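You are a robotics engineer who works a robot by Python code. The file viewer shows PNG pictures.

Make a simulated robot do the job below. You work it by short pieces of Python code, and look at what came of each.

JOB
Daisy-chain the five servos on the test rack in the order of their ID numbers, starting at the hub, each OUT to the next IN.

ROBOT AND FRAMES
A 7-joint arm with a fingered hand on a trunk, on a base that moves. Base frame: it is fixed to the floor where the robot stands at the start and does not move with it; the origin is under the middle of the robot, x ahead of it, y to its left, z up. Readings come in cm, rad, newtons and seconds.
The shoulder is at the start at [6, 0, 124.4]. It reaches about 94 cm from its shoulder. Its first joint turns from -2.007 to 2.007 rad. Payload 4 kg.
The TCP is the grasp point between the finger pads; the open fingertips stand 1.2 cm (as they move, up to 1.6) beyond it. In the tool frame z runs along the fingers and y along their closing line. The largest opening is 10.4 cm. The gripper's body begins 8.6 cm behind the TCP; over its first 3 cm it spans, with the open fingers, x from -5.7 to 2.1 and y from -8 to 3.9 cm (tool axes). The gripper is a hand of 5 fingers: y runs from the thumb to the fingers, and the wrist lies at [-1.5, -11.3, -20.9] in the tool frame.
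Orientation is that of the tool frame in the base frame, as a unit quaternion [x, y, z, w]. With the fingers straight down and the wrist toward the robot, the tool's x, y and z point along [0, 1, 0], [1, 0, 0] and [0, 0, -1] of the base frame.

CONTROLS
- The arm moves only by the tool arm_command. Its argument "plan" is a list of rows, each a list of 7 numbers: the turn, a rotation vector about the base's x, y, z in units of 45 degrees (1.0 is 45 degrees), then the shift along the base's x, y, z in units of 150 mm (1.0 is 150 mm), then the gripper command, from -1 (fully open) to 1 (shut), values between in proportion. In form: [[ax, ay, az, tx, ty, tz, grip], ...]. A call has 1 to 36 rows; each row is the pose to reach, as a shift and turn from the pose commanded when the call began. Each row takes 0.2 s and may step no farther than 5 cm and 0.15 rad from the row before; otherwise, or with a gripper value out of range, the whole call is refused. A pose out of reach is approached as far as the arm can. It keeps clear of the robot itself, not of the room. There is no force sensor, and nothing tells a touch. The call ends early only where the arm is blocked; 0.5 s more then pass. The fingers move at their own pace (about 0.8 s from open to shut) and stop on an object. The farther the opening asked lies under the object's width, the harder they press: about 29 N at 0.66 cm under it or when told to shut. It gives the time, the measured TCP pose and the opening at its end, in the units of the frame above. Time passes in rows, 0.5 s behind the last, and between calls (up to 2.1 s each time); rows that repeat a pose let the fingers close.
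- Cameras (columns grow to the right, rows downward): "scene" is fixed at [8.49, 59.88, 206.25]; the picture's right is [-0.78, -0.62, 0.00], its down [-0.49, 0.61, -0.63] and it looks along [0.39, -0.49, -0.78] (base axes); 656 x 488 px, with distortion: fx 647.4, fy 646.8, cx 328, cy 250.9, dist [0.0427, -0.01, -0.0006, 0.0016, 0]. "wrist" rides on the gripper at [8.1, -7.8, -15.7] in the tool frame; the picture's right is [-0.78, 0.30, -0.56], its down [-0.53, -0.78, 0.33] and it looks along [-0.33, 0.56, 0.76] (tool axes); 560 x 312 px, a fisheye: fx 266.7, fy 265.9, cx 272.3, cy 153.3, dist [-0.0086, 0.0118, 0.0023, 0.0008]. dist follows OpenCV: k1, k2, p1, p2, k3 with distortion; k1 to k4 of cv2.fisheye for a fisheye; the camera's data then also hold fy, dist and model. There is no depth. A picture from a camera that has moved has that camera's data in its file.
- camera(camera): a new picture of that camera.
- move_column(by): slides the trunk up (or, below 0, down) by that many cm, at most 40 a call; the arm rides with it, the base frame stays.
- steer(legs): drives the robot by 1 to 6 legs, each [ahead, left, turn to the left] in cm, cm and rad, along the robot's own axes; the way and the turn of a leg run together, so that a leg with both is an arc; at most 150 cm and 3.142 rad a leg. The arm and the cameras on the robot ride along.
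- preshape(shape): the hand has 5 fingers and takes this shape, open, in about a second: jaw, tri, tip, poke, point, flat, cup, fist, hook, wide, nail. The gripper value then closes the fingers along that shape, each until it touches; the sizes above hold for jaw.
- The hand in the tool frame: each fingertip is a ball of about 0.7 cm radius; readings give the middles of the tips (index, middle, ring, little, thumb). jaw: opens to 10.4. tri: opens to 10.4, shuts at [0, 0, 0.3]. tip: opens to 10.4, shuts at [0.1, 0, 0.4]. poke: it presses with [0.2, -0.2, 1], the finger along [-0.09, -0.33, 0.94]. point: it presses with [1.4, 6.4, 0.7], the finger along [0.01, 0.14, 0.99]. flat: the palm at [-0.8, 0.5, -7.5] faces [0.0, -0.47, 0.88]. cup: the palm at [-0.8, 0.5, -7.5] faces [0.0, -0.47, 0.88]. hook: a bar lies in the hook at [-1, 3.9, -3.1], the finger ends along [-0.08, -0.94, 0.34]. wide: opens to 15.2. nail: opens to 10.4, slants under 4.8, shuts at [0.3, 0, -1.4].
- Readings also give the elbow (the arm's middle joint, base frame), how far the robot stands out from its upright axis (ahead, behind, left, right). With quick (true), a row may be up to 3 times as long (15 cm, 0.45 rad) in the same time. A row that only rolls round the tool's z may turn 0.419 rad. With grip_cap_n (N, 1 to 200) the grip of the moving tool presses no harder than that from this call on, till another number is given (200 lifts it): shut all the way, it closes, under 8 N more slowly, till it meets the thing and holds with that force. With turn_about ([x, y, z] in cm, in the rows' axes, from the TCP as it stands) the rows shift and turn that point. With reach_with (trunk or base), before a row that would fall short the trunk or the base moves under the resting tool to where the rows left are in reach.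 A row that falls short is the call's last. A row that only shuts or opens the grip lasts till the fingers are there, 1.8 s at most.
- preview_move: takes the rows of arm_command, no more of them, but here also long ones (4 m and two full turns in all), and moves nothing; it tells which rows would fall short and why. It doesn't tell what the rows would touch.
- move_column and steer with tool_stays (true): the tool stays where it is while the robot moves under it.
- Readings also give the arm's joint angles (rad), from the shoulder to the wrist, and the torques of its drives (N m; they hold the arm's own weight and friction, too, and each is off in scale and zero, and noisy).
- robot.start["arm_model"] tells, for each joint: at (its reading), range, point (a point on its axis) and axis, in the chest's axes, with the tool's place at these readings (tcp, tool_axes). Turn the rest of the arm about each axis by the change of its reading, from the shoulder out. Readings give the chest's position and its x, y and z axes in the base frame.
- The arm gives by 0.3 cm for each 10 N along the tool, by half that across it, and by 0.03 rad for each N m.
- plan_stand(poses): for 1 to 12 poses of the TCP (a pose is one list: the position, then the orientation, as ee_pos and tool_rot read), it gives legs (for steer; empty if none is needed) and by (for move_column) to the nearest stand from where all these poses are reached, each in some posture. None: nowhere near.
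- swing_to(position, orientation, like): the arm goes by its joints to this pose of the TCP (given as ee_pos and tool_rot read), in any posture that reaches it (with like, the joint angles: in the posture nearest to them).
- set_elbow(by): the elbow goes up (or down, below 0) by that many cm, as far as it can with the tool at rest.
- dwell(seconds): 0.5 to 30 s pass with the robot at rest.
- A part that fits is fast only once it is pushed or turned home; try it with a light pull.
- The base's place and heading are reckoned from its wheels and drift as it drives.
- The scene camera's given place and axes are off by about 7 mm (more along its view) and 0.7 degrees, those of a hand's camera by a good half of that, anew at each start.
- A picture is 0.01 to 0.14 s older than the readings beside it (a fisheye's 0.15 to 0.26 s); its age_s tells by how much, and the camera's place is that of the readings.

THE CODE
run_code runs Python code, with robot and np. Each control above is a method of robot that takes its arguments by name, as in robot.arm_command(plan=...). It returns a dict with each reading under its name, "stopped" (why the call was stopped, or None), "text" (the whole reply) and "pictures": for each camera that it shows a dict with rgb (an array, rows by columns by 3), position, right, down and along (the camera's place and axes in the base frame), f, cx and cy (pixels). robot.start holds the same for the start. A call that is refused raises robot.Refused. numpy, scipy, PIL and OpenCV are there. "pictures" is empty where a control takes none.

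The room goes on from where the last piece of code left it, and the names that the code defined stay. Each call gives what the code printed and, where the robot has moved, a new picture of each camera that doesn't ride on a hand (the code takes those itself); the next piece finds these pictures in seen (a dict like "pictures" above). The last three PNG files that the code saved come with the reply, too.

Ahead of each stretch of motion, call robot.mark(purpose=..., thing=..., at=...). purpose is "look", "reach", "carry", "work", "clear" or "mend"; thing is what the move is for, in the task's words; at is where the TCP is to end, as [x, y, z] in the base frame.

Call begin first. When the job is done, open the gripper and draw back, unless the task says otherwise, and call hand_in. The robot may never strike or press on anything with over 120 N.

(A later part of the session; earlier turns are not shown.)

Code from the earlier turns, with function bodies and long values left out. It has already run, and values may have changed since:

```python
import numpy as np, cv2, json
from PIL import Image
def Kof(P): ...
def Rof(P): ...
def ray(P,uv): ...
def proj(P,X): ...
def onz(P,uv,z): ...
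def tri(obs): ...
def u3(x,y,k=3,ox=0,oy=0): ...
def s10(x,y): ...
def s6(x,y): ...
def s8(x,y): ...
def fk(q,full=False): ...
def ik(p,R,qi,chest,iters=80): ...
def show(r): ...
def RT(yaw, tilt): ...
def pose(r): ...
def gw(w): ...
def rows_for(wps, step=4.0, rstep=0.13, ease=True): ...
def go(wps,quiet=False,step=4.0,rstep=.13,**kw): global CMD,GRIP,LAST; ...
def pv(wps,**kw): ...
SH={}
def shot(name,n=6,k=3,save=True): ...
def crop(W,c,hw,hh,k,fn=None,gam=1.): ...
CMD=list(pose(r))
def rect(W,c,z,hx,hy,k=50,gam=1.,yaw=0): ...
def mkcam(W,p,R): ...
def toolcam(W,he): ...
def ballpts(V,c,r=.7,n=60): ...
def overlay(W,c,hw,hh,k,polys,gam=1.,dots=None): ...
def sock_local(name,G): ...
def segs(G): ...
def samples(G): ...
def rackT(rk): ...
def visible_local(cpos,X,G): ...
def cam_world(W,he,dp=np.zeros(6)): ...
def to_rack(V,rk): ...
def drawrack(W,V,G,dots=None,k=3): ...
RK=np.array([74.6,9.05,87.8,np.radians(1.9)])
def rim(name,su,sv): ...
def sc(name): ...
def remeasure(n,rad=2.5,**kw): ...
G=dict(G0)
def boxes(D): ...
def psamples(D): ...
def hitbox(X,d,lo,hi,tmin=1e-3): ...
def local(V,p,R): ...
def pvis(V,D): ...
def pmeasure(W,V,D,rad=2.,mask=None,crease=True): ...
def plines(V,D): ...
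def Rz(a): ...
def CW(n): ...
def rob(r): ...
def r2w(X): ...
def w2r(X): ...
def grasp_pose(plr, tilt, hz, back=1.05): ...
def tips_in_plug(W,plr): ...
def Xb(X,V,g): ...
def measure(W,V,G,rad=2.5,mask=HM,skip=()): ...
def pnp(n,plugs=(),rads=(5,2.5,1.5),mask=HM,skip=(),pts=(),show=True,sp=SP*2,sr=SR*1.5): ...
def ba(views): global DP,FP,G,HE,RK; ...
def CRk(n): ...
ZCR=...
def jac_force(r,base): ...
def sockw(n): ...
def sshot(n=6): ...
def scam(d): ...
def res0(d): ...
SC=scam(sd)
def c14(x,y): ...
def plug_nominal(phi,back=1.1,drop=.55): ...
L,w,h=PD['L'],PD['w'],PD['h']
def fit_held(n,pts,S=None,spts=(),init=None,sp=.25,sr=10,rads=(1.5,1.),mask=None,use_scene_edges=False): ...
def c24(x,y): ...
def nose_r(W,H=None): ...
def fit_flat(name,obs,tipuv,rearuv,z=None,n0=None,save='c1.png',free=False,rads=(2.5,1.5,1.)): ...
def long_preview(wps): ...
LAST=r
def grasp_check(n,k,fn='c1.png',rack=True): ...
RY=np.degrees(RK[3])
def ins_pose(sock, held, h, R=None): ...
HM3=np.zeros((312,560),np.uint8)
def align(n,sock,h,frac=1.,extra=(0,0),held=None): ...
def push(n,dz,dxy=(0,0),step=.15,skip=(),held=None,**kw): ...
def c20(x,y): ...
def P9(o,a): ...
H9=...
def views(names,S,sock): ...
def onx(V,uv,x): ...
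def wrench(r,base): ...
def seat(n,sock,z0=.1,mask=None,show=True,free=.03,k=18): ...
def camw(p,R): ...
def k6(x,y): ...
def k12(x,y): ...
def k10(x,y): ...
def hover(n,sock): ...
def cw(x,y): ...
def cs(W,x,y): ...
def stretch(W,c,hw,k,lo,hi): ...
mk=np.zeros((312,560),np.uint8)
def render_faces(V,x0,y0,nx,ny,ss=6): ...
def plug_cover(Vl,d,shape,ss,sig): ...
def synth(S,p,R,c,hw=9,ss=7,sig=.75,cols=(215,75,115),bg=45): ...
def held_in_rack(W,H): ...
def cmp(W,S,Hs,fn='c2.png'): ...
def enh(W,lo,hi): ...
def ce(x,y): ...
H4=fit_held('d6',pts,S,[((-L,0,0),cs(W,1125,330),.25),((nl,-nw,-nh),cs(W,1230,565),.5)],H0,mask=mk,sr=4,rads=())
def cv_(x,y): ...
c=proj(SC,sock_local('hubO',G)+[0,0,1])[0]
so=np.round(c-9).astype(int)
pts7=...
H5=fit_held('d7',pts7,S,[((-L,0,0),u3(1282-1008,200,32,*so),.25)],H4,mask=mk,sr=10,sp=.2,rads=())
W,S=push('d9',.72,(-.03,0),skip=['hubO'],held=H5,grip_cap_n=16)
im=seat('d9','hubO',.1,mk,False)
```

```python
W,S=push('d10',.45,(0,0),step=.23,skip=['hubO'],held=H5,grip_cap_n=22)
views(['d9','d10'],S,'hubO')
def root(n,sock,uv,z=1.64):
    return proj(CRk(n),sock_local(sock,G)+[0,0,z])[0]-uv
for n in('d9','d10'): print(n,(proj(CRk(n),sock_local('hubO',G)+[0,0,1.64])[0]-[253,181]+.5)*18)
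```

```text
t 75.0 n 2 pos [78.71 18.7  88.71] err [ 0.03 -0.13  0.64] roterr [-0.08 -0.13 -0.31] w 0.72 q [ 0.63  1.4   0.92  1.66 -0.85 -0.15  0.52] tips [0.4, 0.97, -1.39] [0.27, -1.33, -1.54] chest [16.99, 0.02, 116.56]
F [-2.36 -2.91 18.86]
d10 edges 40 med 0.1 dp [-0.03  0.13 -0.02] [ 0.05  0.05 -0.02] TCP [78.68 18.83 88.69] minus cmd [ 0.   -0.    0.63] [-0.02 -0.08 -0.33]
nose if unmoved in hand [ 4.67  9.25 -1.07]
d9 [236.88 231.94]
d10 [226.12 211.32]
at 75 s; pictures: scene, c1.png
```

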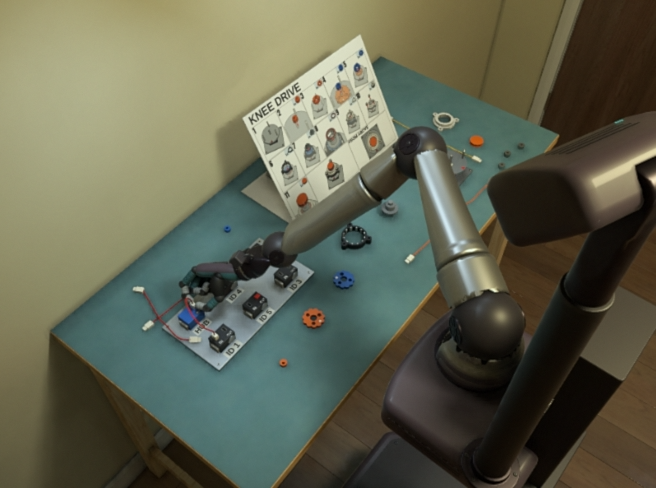

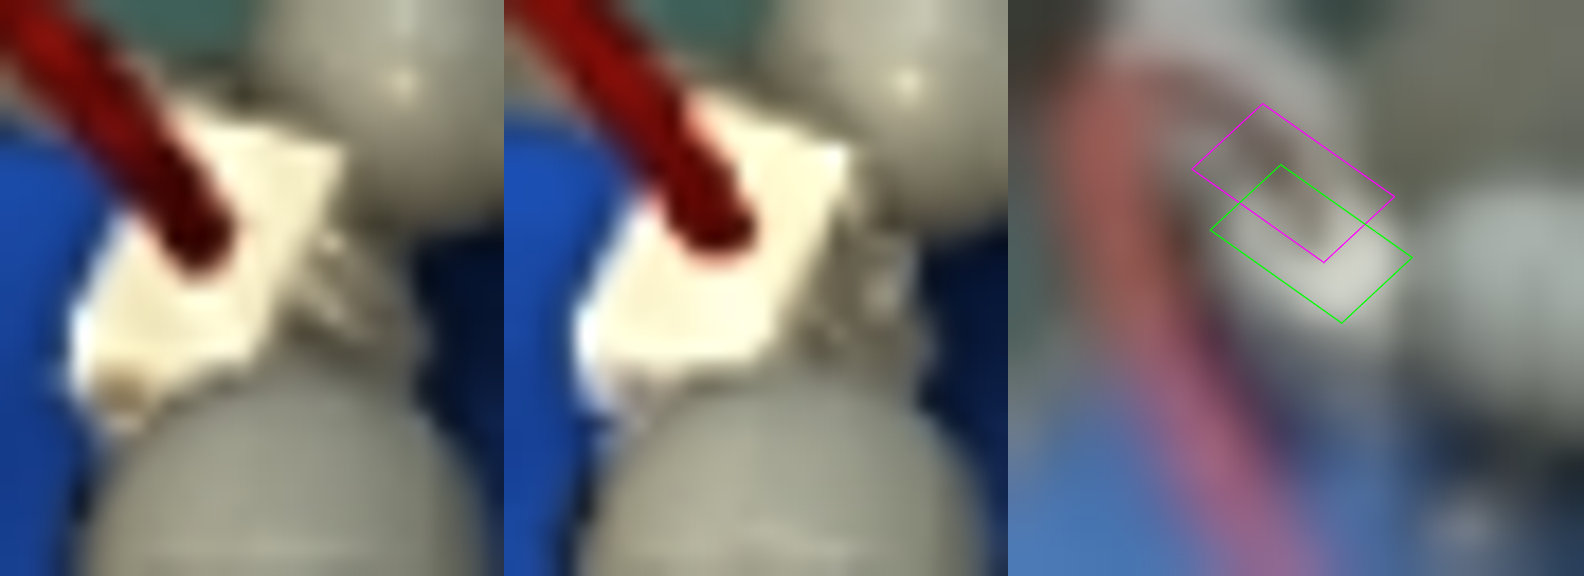

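```python
Wd=SH['d9'];tm=Wd['vp']+Wd['vR']@Wd['tips'][[0,4]].mean(0);print('tips rel socket',w2r(tm)-sock_local('hubO',G))
p0=CMD[0].copy()
robot.mark(purpose='clear',thing='plug in the hub OUT',at=(p0+[0,-2,4]).tolist())
go([(p0+[0,0,.6],None,None),(None,None,gw(2.6)),(p0+[0,-1.2,2.6],None,None),(p0+[-1,-2.5,4.2],None,None)])
W=shot('d11',n=4,save=False);pnp('d11',mask=HM3,skip=['hubO'],show=False)
R=RT(RY,-45);TIPC=np.array([.28,0,-1.42])
tgt=sockw('1I')+[-.08,-.15,1.4]-R@TIPC
robot.mark(purpose='mend',thing='plug in ID 1 IN',at=tgt.tolist())
go([(tgt+[0,-2,3],R,gw(2.4)),(tgt+[0,0,1.],R,None,1.5)])
W,S=hover('d12','1I')
print('tips rel socket',w2r(W['vp']+W['tips'][[0,4]]@W['vR'].T)-sock_local('1I',G))
```

```text
tips rel socket [-0.13 -0.41  1.37]
t 77.0 n 4 pos [77.64 16.3  92.09] err [-0.04 -0.03 -0.18] roterr [ 0.05  0.38 -0.26] w 2.75 q [ 0.74  1.34  0.98  1.74 -0.85 -0.08  0.52] tips [0.24, 2.09, -1.42] [0.22, -2.14, -1.57] chest [17.28, -0.1, 116.34]
d11 edges 61 med 0.1 dp [-0.04  0.07 -0.01] [0.1  0.03 0.01] TCP [77.6  16.37 92.08] minus cmd [-0.08  0.03 -0.19] [ 0.16  0.41 -0.25]
t 78.5 n 5 pos [69.49 21.4  89.89] err [ 0.1   0.11 -0.01] roterr [ 0.15 -0.07 -0.13] w 2.4 q [ 0.45  1.09  0.67  1.99 -0.53 -0.46  0.52] tips [0.28, 1.94, -1.38] [0.23, -1.97, -1.47] chest [17.31, 0.08, 116.31]
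d12 edges 102 med 0.09 dp [-0.01 -0.25  0.08] [ 0.01  0.02 -0.01] TCP [69.48 21.15 89.97] minus cmd [ 0.09 -0.14  0.08] [ 0.16 -0.05 -0.13]
wrist origin 251,181 k24; scene origin [202 320] k32 at x offset 768
tips rel socket [[ 1.93 -0.26  2.45]
 [-1.98 -0.35  2.47]]
at 79 s; pictures: scene, w_d12.png, c1.png
```

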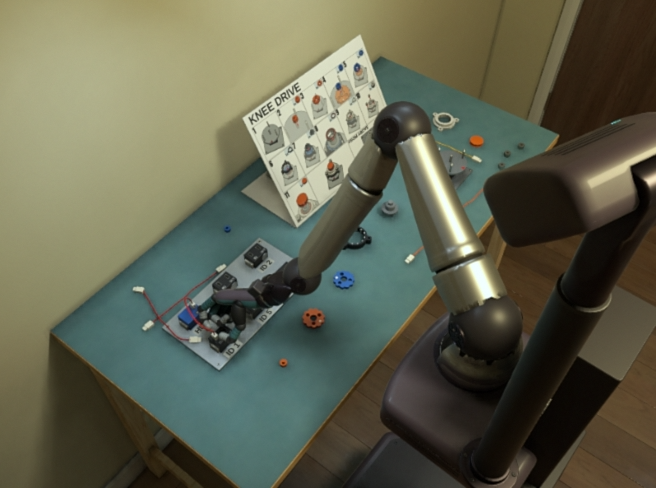

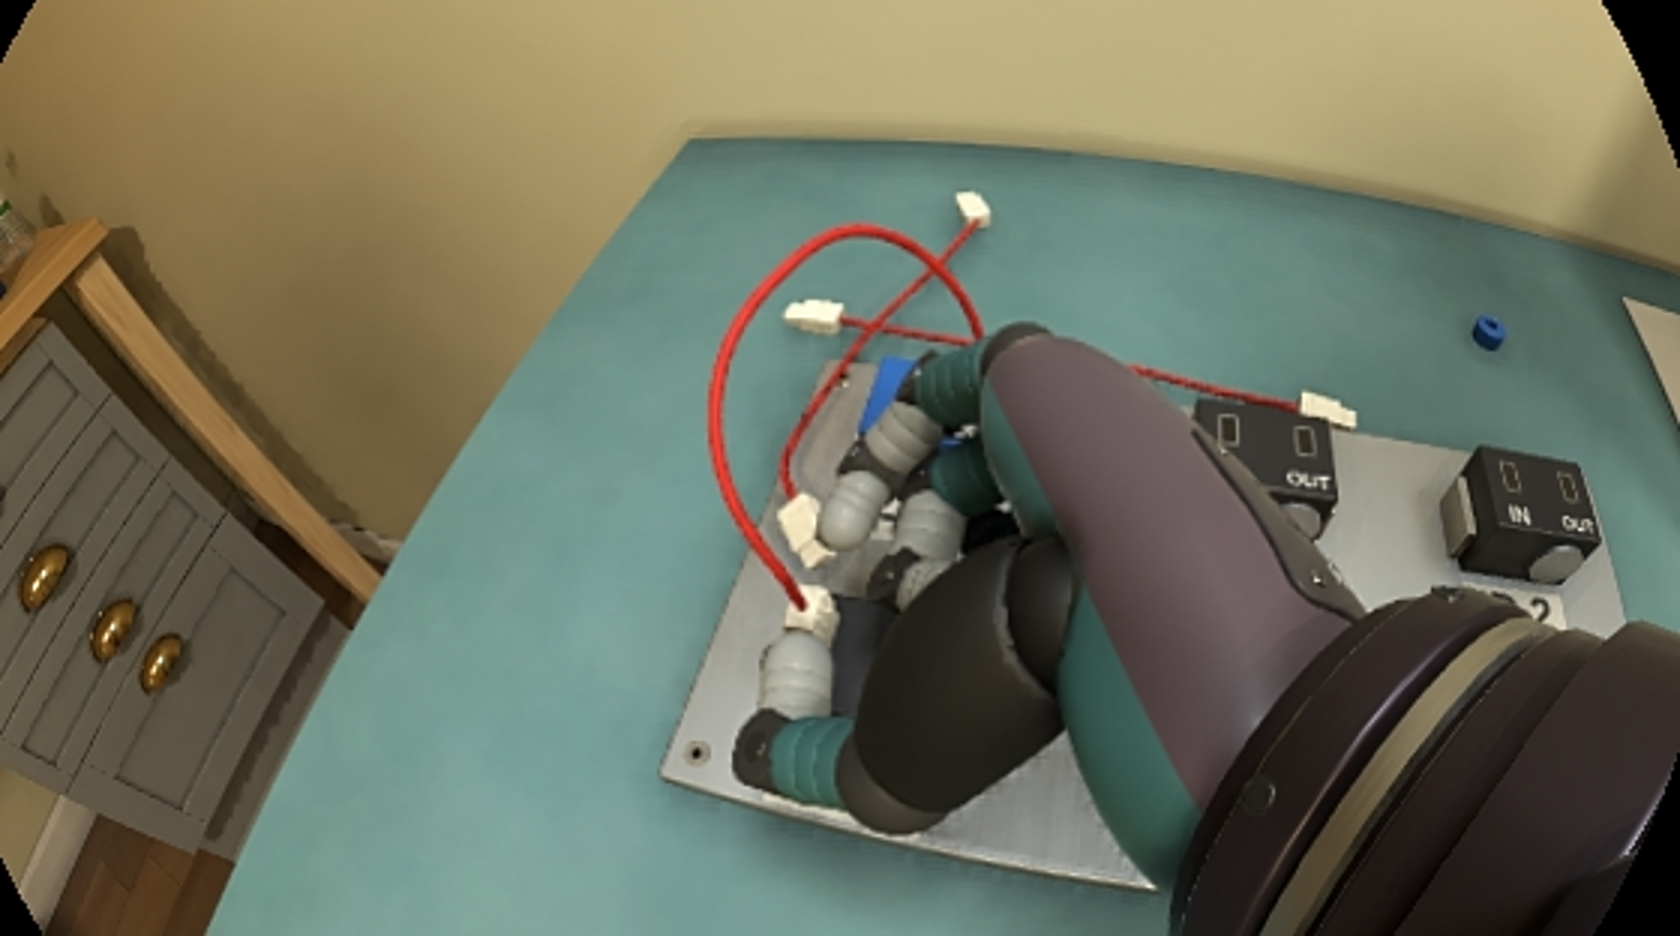

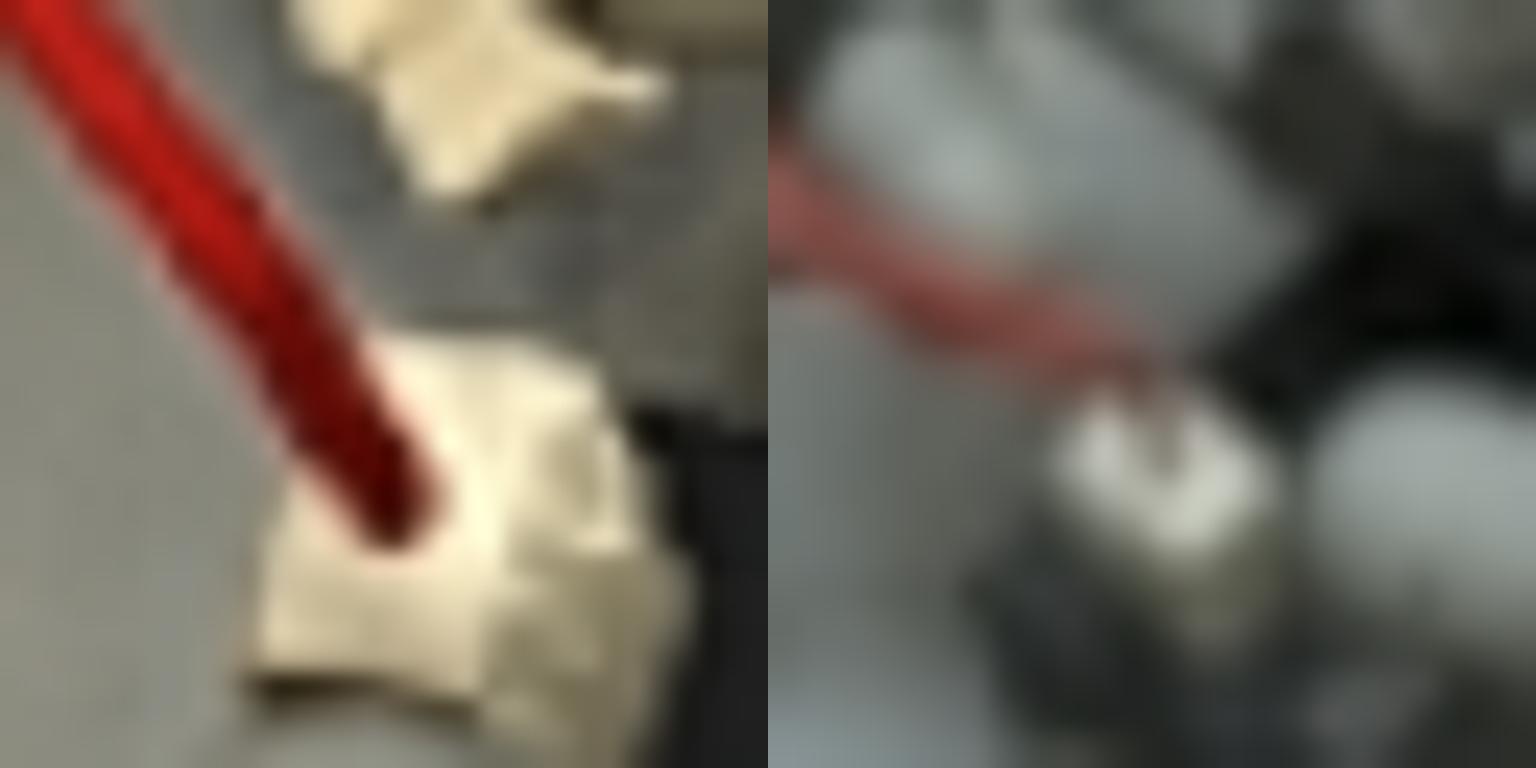

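```python
print('upright root would be at',(proj(CRk('d12'),sock_local('1I',G)+[0,0,1.64])[0]-[251,181]+.5)*24,(proj(SC,sock_local('1I',G)+[0,0,1.64])[0]-W['so']+.5)*32+[768,0])
X,e=tri([(CRk('d12'),cw(395,515)),(SC,cs(W,1165,470))]);print(X-sock_local('1I',G),e)
p0=CMD[0]+[0,.15,-.95]
go([(p0,None,None,.5),(None,None,1.)],grip_cap_n=12);TQ=LAST['joint torques']
W=shot('d13',n=4,save=False);pnp('d13',mask=HM3,skip=['1I'],show=False)
print('tips rel socket',w2r(W['vp']+W['tips'][[0,4]]@W['vR'].T)-sock_local('1I',G))
W,S=push('d14',.8,(.03,-.12),step=.2,skip=['1I'],held=H9,grip_cap_n=22)
views(['d13','d14'],S,'1I')
for n in('d13','d14'): print(n,(proj(CRk(n),sock_local('1I',G)+[0,0,1.64])[0]-[253,181]+.5)*18)
```

```text
upright root would be at [475.21 494.37] [1173.27  447.86]
[-0.15  0.19  1.74] [array([ 0. , -0.2]), array([0.1, 0.1])]
t 80.9 n 3 pos [69.35 21.39 88.89] err [-0.04 -0.05 -0.06] roterr [ 0.16 -0.16 -0.34] w 0.74 q [ 0.43  1.12  0.65  1.98 -0.53 -0.48  0.5 ] tips [0.31, 1.06, -1.33] [0.2, -1.25, -1.58] chest [17.34, 0.07, 116.31]
d13 edges 130 med 0.1 dp [ 0.11  0.14 -0.1 ] [0.05 0.03 0.21] TCP [69.46 21.53 88.79] minus cmd [ 0.07  0.09 -0.16] [ 0.2  -0.12 -0.13]
tips rel socket [[ 1.05  0.17  1.25]
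 [-1.26 -0.08  1.34]]
t 82.5 n 5 pos [69.64 21.52 88.59] err [0.22 0.2  0.44] roterr [-0.24 -0.46  0.16] w 0.69 q [ 0.43  1.13  0.65  1.97 -0.54 -0.48  0.5 ] tips [0.39, 1.01, -1.39] [0.32, -1.2, -1.62] chest [17.19, 0.03, 116.29]
F [-0.05 -1.16 16.59]
d14 edges 133 med 0.1 dp [-0.09 -0.07  0.02] [ 0.17 -0.03 -0.11] TCP [69.55 21.45 88.61] minus cmd [0.13 0.13 0.46] [-0.07 -0.48  0.04]
nose if unmoved in hand [-4.57 12.24 -0.73]
d13 [365.33 243.54]
d14 [332.95 233.78]
at 82 s; pictures: scene, c1.png
```

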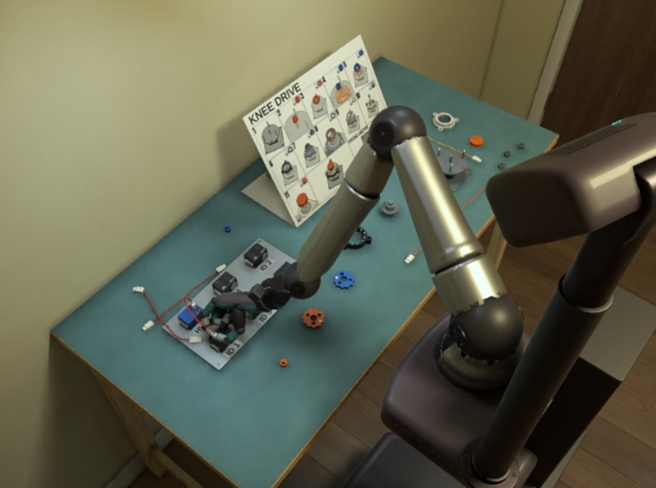

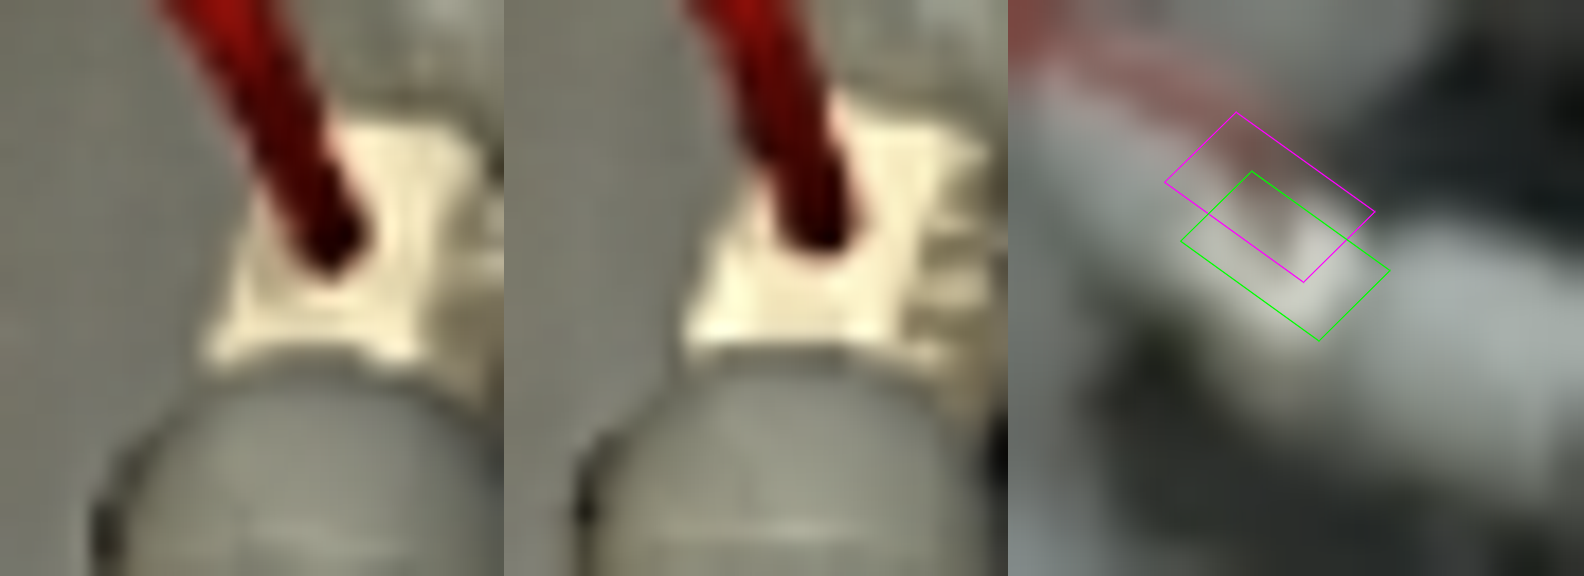

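```python
p0=CMD[0].copy()
robot.mark(purpose='clear',thing='plug in ID 1 IN',at=(p0+[0,-3,6]).tolist())
go([(p0+[0,0,.55],None,None),(None,None,gw(2.4)),(p0+[0,-1.2,2.8],None,None),(p0+[-1,-3,6],None,None)])
W=shot('d15',n=4,save=False);pnp('d15',mask=HM3,skip=['1I'],show=False)
S=sshot();SE0=S
crop(S,(455,195),85,85,8,'s1.png',gam=.9)
def topview(S,x0,x1,y0,y1,k=10,z=None,fn='top.png'):
    z=RK[2]+ZCR if z is None else z
    xs=np.arange(x1,x0,-1/k);ys=np.arange(y1,y0,-1/k);X,Y=np.meshgrid(xs,ys,indexing='ij')
    uv=proj(SC,w2r(np.stack([X,Y,np.full(X.shape,z)],-1).reshape(-1,3))).reshape(X.shape+(2,)).astype(np.float32)
    top=cv2.remap(S['rgb'].astype(np.uint8),uv[...,0],uv[...,1],cv2.INTER_CUBIC)
    for x in range(int(np.ceil(x0/10))*10,x1+1,10): cv2.line(top,(0,int((x1-x)*k)),(top.shape[1],int((x1-x)*k)),(255,255,255),1);cv2.putText(top,str(x),(2,int((x1-x)*k)+12),0,.45,(255,255,0))
    for y in range(int(np.ceil(y0/10))*10,y1+1,10): cv2.line(top,(int((y1-y)*k),0),(int((y1-y)*k),top.shape[0]),(255,255,255),1);cv2.putText(top,str(y),(int((y1-y)*k)+2,top.shape[0]-4),0,.45,(255,255,0))
    Image.fromarray(top).save(fn)
topview(S,38,105,-88,42,k=13)
```

```text
t 84.4 n 4 pos [68.24 18.34 94.04] err [-0.18  0.02 -0.11] roterr [-0.01  0.44 -0.09] w 2.49 q [ 0.6   0.99  0.76  2.08 -0.6  -0.37  0.57] tips [0.23, 1.88, -1.36] [0.22, -1.99, -1.55] chest [17.14, 0.02, 116.37]
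d15 edges 85 med 0.1 dp [ 0.12  0.12 -0.14] [ 0.06 -0.01  0.02] TCP [68.36 18.46 93.9 ] minus cmd [-0.06  0.14 -0.25] [ 0.05  0.43 -0.07]
s1.png origin 370 110 k 8
at 84 s; pictures: scene, s1.png, top.png
```

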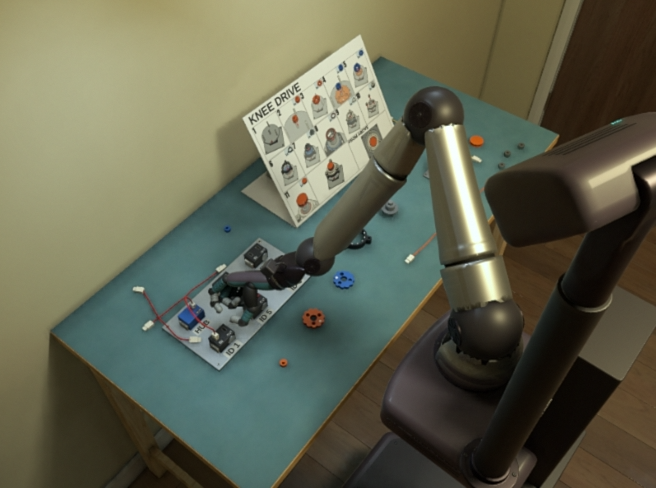

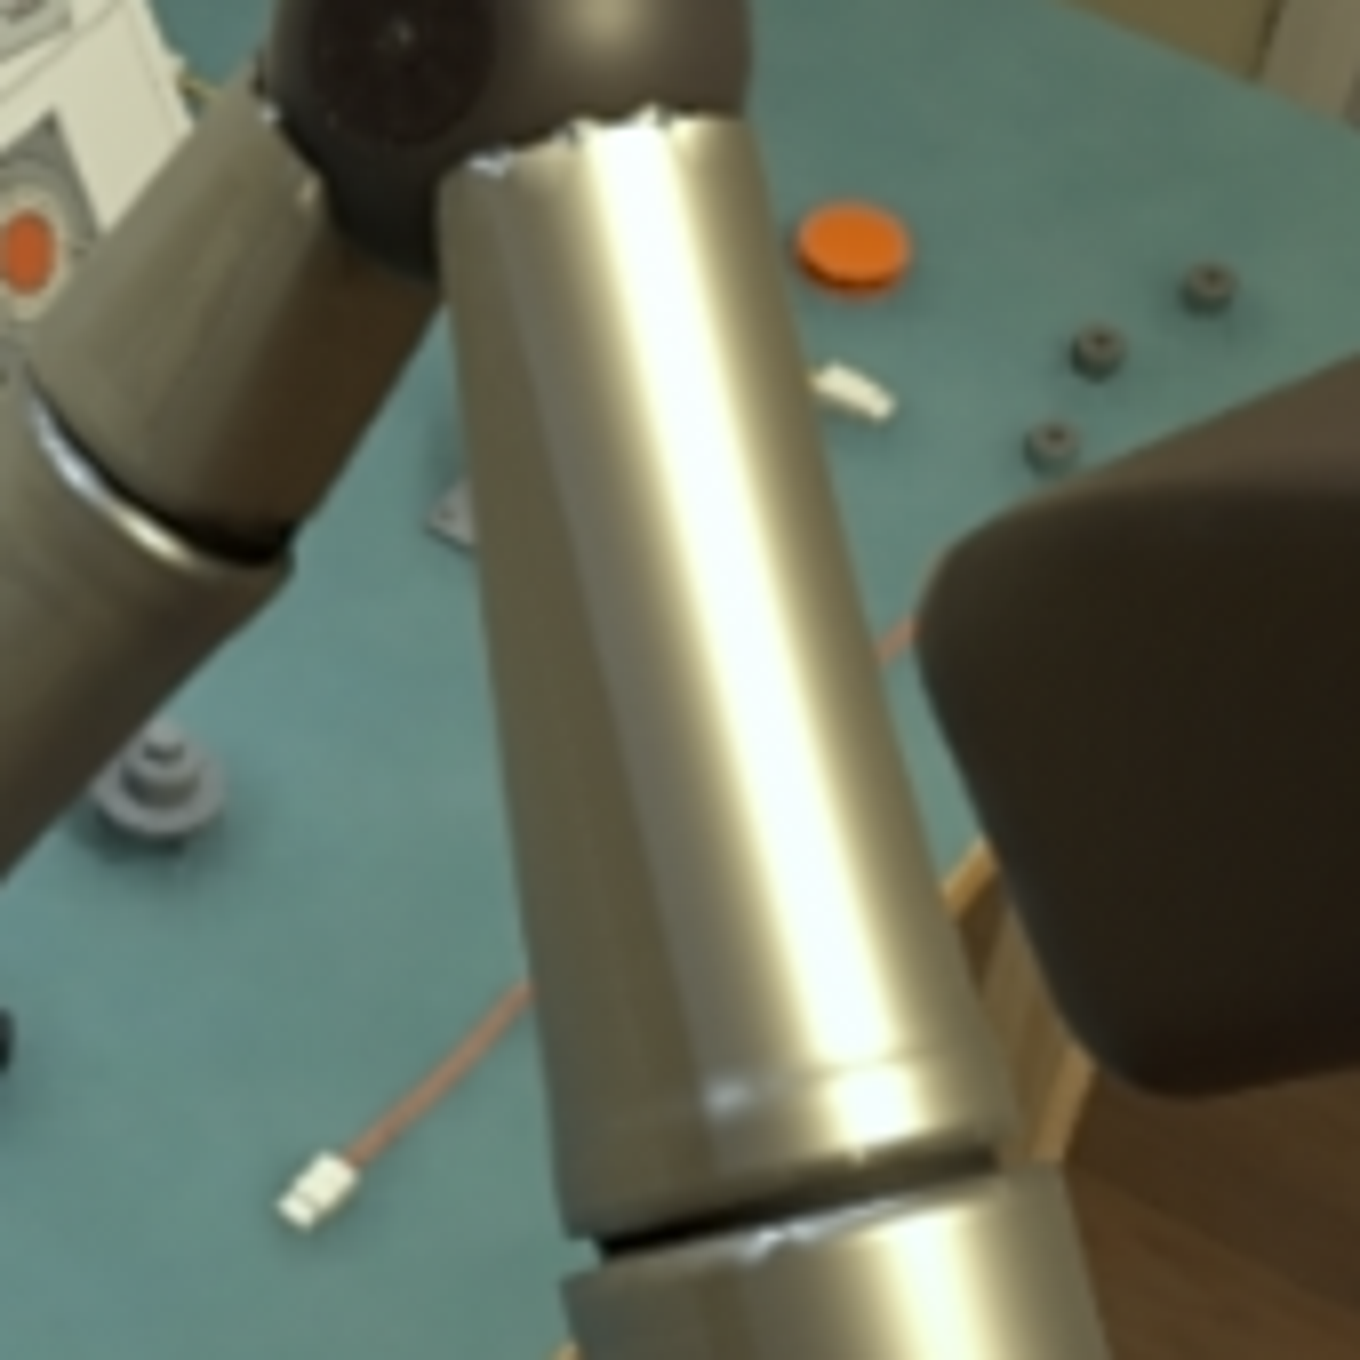

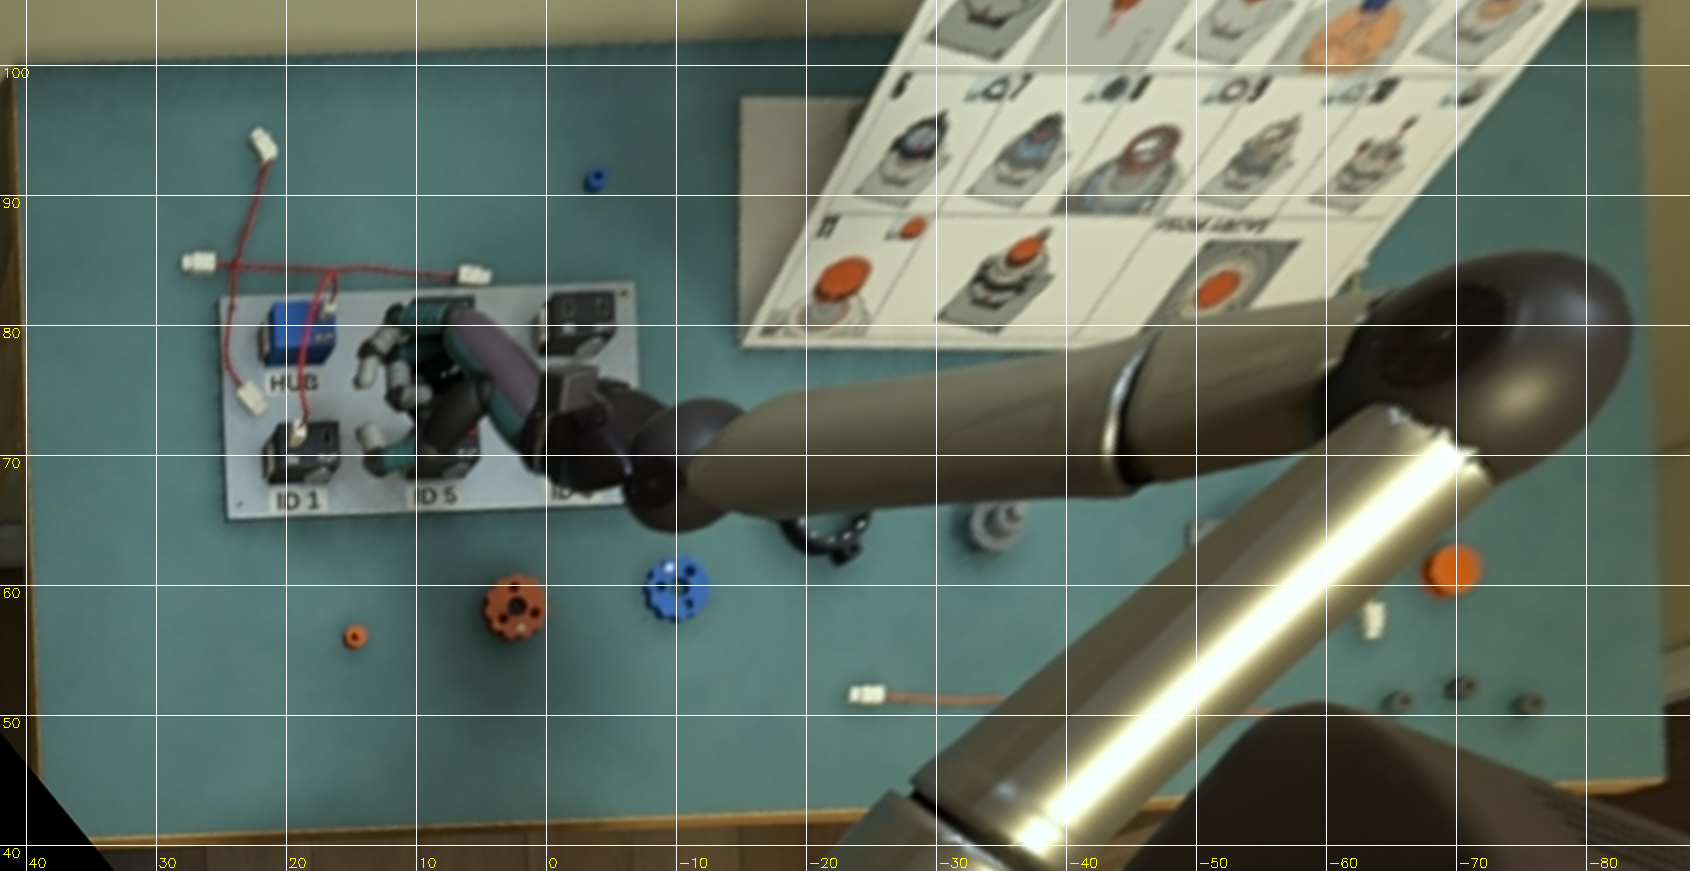

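```python
import inspect
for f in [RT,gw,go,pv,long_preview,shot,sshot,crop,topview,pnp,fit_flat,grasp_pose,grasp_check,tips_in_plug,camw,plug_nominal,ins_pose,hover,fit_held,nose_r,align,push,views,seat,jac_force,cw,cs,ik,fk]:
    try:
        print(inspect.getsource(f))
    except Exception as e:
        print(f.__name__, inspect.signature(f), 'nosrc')
S=sshot()
from PIL import Image
Image.fromarray(S['rgb']).resize((1312,976),Image.LANCZOS).save('s.png')
```

```text
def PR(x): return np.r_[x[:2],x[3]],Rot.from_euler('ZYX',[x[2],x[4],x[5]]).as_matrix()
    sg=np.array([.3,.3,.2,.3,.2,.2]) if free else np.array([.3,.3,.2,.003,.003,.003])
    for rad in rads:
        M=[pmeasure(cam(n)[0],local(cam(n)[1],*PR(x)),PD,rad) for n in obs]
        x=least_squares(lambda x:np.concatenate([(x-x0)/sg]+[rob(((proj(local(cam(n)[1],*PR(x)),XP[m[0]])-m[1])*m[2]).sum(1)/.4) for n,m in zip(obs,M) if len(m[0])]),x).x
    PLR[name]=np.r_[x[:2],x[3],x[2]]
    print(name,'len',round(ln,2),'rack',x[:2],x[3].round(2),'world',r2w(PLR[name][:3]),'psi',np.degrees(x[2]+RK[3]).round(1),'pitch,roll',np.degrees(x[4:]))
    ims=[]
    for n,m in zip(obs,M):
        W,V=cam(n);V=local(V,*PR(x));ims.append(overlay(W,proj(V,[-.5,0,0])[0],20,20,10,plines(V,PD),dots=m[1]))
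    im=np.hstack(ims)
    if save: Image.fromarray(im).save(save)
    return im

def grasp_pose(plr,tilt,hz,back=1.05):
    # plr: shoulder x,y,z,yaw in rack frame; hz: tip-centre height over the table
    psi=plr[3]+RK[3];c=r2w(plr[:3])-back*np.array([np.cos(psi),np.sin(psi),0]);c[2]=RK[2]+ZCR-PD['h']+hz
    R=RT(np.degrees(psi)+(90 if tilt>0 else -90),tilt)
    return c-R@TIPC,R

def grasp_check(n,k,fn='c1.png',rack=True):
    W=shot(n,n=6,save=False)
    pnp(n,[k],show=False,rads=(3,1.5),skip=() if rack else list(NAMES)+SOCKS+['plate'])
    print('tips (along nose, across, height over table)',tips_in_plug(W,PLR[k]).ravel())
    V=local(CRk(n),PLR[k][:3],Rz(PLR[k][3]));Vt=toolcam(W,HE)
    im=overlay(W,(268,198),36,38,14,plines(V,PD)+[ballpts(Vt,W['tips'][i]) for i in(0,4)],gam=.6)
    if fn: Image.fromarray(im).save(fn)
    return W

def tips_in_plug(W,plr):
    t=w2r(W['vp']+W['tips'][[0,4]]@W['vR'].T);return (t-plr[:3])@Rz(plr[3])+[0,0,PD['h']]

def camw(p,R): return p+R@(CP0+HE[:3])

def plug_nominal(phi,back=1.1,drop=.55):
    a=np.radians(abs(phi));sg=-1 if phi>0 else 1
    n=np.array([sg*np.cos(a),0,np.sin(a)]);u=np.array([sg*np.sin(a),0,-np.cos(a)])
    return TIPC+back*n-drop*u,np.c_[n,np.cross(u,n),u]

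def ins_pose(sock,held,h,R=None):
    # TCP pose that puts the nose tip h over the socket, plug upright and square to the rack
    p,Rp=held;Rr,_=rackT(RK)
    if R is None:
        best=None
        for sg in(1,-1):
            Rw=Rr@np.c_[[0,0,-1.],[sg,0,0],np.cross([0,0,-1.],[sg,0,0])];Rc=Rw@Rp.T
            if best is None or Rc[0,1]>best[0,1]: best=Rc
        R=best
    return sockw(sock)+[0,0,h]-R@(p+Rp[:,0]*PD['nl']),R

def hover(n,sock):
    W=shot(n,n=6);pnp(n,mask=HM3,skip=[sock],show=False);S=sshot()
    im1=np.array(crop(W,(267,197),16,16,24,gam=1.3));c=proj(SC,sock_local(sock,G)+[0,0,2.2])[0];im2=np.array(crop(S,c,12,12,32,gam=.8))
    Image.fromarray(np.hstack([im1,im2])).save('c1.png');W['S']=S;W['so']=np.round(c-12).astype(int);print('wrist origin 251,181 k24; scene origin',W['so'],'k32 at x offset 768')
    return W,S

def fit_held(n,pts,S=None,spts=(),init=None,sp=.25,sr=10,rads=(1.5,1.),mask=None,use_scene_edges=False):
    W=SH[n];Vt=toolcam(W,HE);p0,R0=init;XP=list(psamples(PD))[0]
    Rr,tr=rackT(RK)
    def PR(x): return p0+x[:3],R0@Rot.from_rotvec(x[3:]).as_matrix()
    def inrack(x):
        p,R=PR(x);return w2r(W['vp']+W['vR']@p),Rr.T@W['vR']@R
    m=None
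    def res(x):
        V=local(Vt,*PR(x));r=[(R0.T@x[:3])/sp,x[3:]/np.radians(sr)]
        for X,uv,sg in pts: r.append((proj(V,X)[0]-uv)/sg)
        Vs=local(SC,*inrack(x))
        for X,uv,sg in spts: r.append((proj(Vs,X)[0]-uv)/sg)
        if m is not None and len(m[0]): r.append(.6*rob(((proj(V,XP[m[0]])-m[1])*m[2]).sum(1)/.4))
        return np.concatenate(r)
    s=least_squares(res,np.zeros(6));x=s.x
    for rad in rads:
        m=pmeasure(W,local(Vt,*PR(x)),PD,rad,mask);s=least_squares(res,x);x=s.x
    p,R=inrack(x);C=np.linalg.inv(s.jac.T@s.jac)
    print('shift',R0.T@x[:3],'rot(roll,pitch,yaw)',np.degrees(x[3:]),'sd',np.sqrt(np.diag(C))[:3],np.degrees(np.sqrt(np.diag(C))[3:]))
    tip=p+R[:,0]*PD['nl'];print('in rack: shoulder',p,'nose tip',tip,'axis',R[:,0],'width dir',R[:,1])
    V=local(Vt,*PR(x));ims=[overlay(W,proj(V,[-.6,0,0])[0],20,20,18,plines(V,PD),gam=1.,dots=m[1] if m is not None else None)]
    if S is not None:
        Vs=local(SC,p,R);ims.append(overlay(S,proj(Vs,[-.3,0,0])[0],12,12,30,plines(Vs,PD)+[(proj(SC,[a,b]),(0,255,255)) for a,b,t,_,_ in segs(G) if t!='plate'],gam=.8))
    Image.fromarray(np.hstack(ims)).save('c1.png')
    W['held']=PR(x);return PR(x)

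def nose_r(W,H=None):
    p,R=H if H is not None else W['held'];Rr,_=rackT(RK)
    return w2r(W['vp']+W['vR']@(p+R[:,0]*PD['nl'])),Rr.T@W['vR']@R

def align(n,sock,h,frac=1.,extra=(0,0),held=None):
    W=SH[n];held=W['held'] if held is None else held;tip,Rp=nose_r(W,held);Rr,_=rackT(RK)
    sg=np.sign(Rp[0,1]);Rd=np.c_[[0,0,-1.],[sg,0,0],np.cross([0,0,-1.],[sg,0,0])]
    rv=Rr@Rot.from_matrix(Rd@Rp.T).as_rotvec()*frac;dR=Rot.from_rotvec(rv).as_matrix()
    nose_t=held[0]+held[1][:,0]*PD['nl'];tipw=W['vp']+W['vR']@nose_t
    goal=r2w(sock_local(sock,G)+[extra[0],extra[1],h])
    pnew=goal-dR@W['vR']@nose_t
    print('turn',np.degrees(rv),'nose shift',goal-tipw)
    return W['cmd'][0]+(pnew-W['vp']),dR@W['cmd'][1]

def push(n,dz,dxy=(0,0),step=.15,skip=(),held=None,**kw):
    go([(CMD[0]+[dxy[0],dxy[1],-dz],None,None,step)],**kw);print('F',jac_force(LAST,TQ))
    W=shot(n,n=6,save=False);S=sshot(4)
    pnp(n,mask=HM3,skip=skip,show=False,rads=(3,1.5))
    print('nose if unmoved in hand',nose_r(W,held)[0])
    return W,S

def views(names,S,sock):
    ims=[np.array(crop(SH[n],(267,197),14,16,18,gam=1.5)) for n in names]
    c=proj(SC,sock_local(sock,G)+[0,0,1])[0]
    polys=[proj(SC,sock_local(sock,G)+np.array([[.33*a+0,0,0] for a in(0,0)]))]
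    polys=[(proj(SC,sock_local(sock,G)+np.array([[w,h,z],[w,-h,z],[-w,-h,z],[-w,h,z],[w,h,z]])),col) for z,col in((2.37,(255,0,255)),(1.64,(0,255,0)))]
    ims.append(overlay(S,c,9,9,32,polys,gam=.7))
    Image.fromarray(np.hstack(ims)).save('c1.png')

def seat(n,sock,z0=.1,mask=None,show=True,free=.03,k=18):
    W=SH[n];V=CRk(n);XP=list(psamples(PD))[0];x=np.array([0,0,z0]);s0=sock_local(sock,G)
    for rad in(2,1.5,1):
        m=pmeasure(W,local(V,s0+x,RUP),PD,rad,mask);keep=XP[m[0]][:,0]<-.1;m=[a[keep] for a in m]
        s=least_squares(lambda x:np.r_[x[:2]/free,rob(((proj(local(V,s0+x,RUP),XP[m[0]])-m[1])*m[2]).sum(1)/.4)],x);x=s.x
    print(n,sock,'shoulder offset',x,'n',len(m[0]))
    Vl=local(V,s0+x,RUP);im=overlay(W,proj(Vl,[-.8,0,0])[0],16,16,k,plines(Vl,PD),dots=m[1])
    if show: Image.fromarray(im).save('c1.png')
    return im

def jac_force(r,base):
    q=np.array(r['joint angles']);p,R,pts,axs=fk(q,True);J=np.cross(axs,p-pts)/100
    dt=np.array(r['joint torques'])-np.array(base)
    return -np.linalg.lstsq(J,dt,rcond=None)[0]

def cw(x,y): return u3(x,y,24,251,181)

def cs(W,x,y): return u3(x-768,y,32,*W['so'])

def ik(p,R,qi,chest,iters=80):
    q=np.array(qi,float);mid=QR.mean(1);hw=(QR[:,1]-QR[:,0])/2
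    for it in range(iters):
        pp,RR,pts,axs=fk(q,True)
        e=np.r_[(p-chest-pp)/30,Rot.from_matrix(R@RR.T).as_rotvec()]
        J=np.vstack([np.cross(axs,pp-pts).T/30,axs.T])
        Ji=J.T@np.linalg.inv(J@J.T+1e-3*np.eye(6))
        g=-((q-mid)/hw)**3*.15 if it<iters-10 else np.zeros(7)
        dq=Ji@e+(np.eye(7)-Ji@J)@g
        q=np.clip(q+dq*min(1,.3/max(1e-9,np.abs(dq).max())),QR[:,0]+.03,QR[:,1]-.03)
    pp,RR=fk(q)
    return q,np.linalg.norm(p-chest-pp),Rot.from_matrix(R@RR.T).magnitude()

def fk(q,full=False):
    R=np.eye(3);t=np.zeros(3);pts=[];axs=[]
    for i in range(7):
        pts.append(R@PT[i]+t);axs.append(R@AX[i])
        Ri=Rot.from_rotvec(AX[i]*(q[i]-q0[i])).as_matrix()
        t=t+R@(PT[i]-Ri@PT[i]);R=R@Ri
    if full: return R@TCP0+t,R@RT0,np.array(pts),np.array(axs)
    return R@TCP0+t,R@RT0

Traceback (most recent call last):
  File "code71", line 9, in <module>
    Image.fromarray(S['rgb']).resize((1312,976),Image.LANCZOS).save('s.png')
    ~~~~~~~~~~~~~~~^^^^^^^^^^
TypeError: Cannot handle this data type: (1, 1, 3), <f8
at 84 s; pictures: none, as the robot has not moved
```

```python
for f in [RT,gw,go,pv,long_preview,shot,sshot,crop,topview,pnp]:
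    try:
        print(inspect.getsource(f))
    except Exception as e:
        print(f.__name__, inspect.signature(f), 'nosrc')
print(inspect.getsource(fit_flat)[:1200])
Image.fromarray(S['rgb'].clip(0,255).astype(np.uint8)).resize((1312,976),Image.LANCZOS).save('s.png')
```

```text
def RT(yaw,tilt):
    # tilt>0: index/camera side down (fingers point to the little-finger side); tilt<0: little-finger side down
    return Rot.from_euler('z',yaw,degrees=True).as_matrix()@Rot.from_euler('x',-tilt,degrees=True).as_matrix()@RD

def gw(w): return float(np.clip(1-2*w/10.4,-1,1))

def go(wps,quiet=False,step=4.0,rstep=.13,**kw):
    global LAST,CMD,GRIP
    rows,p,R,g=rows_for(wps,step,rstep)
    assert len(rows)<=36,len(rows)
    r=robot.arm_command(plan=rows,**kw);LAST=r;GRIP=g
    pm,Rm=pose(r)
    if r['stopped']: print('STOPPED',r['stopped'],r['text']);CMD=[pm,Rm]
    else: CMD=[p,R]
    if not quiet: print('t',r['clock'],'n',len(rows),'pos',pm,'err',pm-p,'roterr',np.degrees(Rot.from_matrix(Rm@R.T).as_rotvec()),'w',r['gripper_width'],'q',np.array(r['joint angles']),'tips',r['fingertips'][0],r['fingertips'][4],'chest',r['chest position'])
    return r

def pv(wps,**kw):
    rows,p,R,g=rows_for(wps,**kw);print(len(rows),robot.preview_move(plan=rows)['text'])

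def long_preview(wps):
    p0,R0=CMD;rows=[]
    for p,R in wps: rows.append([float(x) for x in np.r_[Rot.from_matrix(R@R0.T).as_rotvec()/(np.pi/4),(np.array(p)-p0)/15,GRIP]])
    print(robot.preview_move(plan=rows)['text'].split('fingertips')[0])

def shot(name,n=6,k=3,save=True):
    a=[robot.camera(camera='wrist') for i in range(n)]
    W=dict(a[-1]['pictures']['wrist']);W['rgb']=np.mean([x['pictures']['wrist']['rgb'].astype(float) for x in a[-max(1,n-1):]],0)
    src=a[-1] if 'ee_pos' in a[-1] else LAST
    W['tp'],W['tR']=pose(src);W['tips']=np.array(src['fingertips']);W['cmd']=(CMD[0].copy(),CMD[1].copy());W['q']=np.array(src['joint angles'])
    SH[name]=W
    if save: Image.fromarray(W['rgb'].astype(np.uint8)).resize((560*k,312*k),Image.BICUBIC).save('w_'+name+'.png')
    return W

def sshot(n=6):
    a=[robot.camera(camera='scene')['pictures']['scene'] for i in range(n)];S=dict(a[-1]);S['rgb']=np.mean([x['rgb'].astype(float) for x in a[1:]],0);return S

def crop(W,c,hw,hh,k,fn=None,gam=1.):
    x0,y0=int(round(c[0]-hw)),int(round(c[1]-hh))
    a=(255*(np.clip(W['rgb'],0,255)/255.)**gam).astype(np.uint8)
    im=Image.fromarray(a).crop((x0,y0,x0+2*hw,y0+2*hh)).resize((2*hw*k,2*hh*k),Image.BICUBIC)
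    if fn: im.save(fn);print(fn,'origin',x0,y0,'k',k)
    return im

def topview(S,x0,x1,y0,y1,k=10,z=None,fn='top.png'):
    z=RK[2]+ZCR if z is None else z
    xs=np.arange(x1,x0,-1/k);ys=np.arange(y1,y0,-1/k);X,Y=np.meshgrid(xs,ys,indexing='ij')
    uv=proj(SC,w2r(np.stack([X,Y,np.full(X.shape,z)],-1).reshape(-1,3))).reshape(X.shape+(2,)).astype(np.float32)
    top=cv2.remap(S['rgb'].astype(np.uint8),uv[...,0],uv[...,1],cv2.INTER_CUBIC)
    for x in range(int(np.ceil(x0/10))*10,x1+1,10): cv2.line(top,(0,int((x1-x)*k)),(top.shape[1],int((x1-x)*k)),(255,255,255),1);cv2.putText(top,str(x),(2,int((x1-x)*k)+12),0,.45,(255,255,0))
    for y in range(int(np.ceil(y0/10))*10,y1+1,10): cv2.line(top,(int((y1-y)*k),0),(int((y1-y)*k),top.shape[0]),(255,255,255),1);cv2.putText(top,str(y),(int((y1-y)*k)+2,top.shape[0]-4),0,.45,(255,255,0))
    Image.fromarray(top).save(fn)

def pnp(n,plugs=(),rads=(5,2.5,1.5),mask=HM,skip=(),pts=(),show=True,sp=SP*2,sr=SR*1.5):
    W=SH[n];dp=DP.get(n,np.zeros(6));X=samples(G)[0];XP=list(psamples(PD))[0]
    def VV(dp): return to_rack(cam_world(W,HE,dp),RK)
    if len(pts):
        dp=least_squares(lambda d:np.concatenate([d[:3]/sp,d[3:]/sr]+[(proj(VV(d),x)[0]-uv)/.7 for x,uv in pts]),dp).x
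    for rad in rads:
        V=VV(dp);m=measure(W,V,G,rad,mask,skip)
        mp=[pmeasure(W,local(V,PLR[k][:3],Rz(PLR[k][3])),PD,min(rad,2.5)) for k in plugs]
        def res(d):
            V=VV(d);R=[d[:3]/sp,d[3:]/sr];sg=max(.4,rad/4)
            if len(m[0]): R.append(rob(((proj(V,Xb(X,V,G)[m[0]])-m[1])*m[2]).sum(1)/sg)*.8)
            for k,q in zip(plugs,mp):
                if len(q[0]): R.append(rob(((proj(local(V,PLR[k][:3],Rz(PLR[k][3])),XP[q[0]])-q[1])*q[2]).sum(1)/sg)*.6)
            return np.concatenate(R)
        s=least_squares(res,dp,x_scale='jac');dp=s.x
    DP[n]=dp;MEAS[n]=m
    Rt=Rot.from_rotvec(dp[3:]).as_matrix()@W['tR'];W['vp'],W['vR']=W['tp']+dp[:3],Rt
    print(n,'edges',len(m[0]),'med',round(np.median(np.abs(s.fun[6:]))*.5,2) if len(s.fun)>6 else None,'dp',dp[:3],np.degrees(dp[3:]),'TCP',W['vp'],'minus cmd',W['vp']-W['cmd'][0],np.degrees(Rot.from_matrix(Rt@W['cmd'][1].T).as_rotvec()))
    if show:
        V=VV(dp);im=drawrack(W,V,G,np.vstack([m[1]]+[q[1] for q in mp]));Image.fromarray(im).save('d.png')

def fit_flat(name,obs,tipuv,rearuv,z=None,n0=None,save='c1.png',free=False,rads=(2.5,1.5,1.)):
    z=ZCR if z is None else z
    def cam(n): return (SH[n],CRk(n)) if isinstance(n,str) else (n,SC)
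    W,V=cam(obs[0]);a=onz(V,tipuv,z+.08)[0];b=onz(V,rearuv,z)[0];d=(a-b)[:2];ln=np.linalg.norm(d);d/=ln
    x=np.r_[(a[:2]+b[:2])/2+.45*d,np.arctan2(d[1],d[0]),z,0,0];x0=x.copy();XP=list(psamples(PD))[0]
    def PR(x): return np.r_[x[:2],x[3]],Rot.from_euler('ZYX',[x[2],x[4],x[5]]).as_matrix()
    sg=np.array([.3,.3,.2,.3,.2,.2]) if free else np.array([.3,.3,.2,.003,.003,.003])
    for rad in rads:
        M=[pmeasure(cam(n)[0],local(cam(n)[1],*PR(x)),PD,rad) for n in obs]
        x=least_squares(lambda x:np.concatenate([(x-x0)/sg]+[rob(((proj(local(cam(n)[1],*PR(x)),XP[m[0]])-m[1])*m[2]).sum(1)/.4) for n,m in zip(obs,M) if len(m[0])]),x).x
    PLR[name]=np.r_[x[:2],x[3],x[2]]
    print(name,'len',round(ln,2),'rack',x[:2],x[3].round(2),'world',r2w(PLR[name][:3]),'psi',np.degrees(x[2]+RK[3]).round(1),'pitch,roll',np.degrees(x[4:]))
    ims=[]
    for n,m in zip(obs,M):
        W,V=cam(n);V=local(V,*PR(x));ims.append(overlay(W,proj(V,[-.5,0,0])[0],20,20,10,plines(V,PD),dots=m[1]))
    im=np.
at 84 s; pictures: s.png
```

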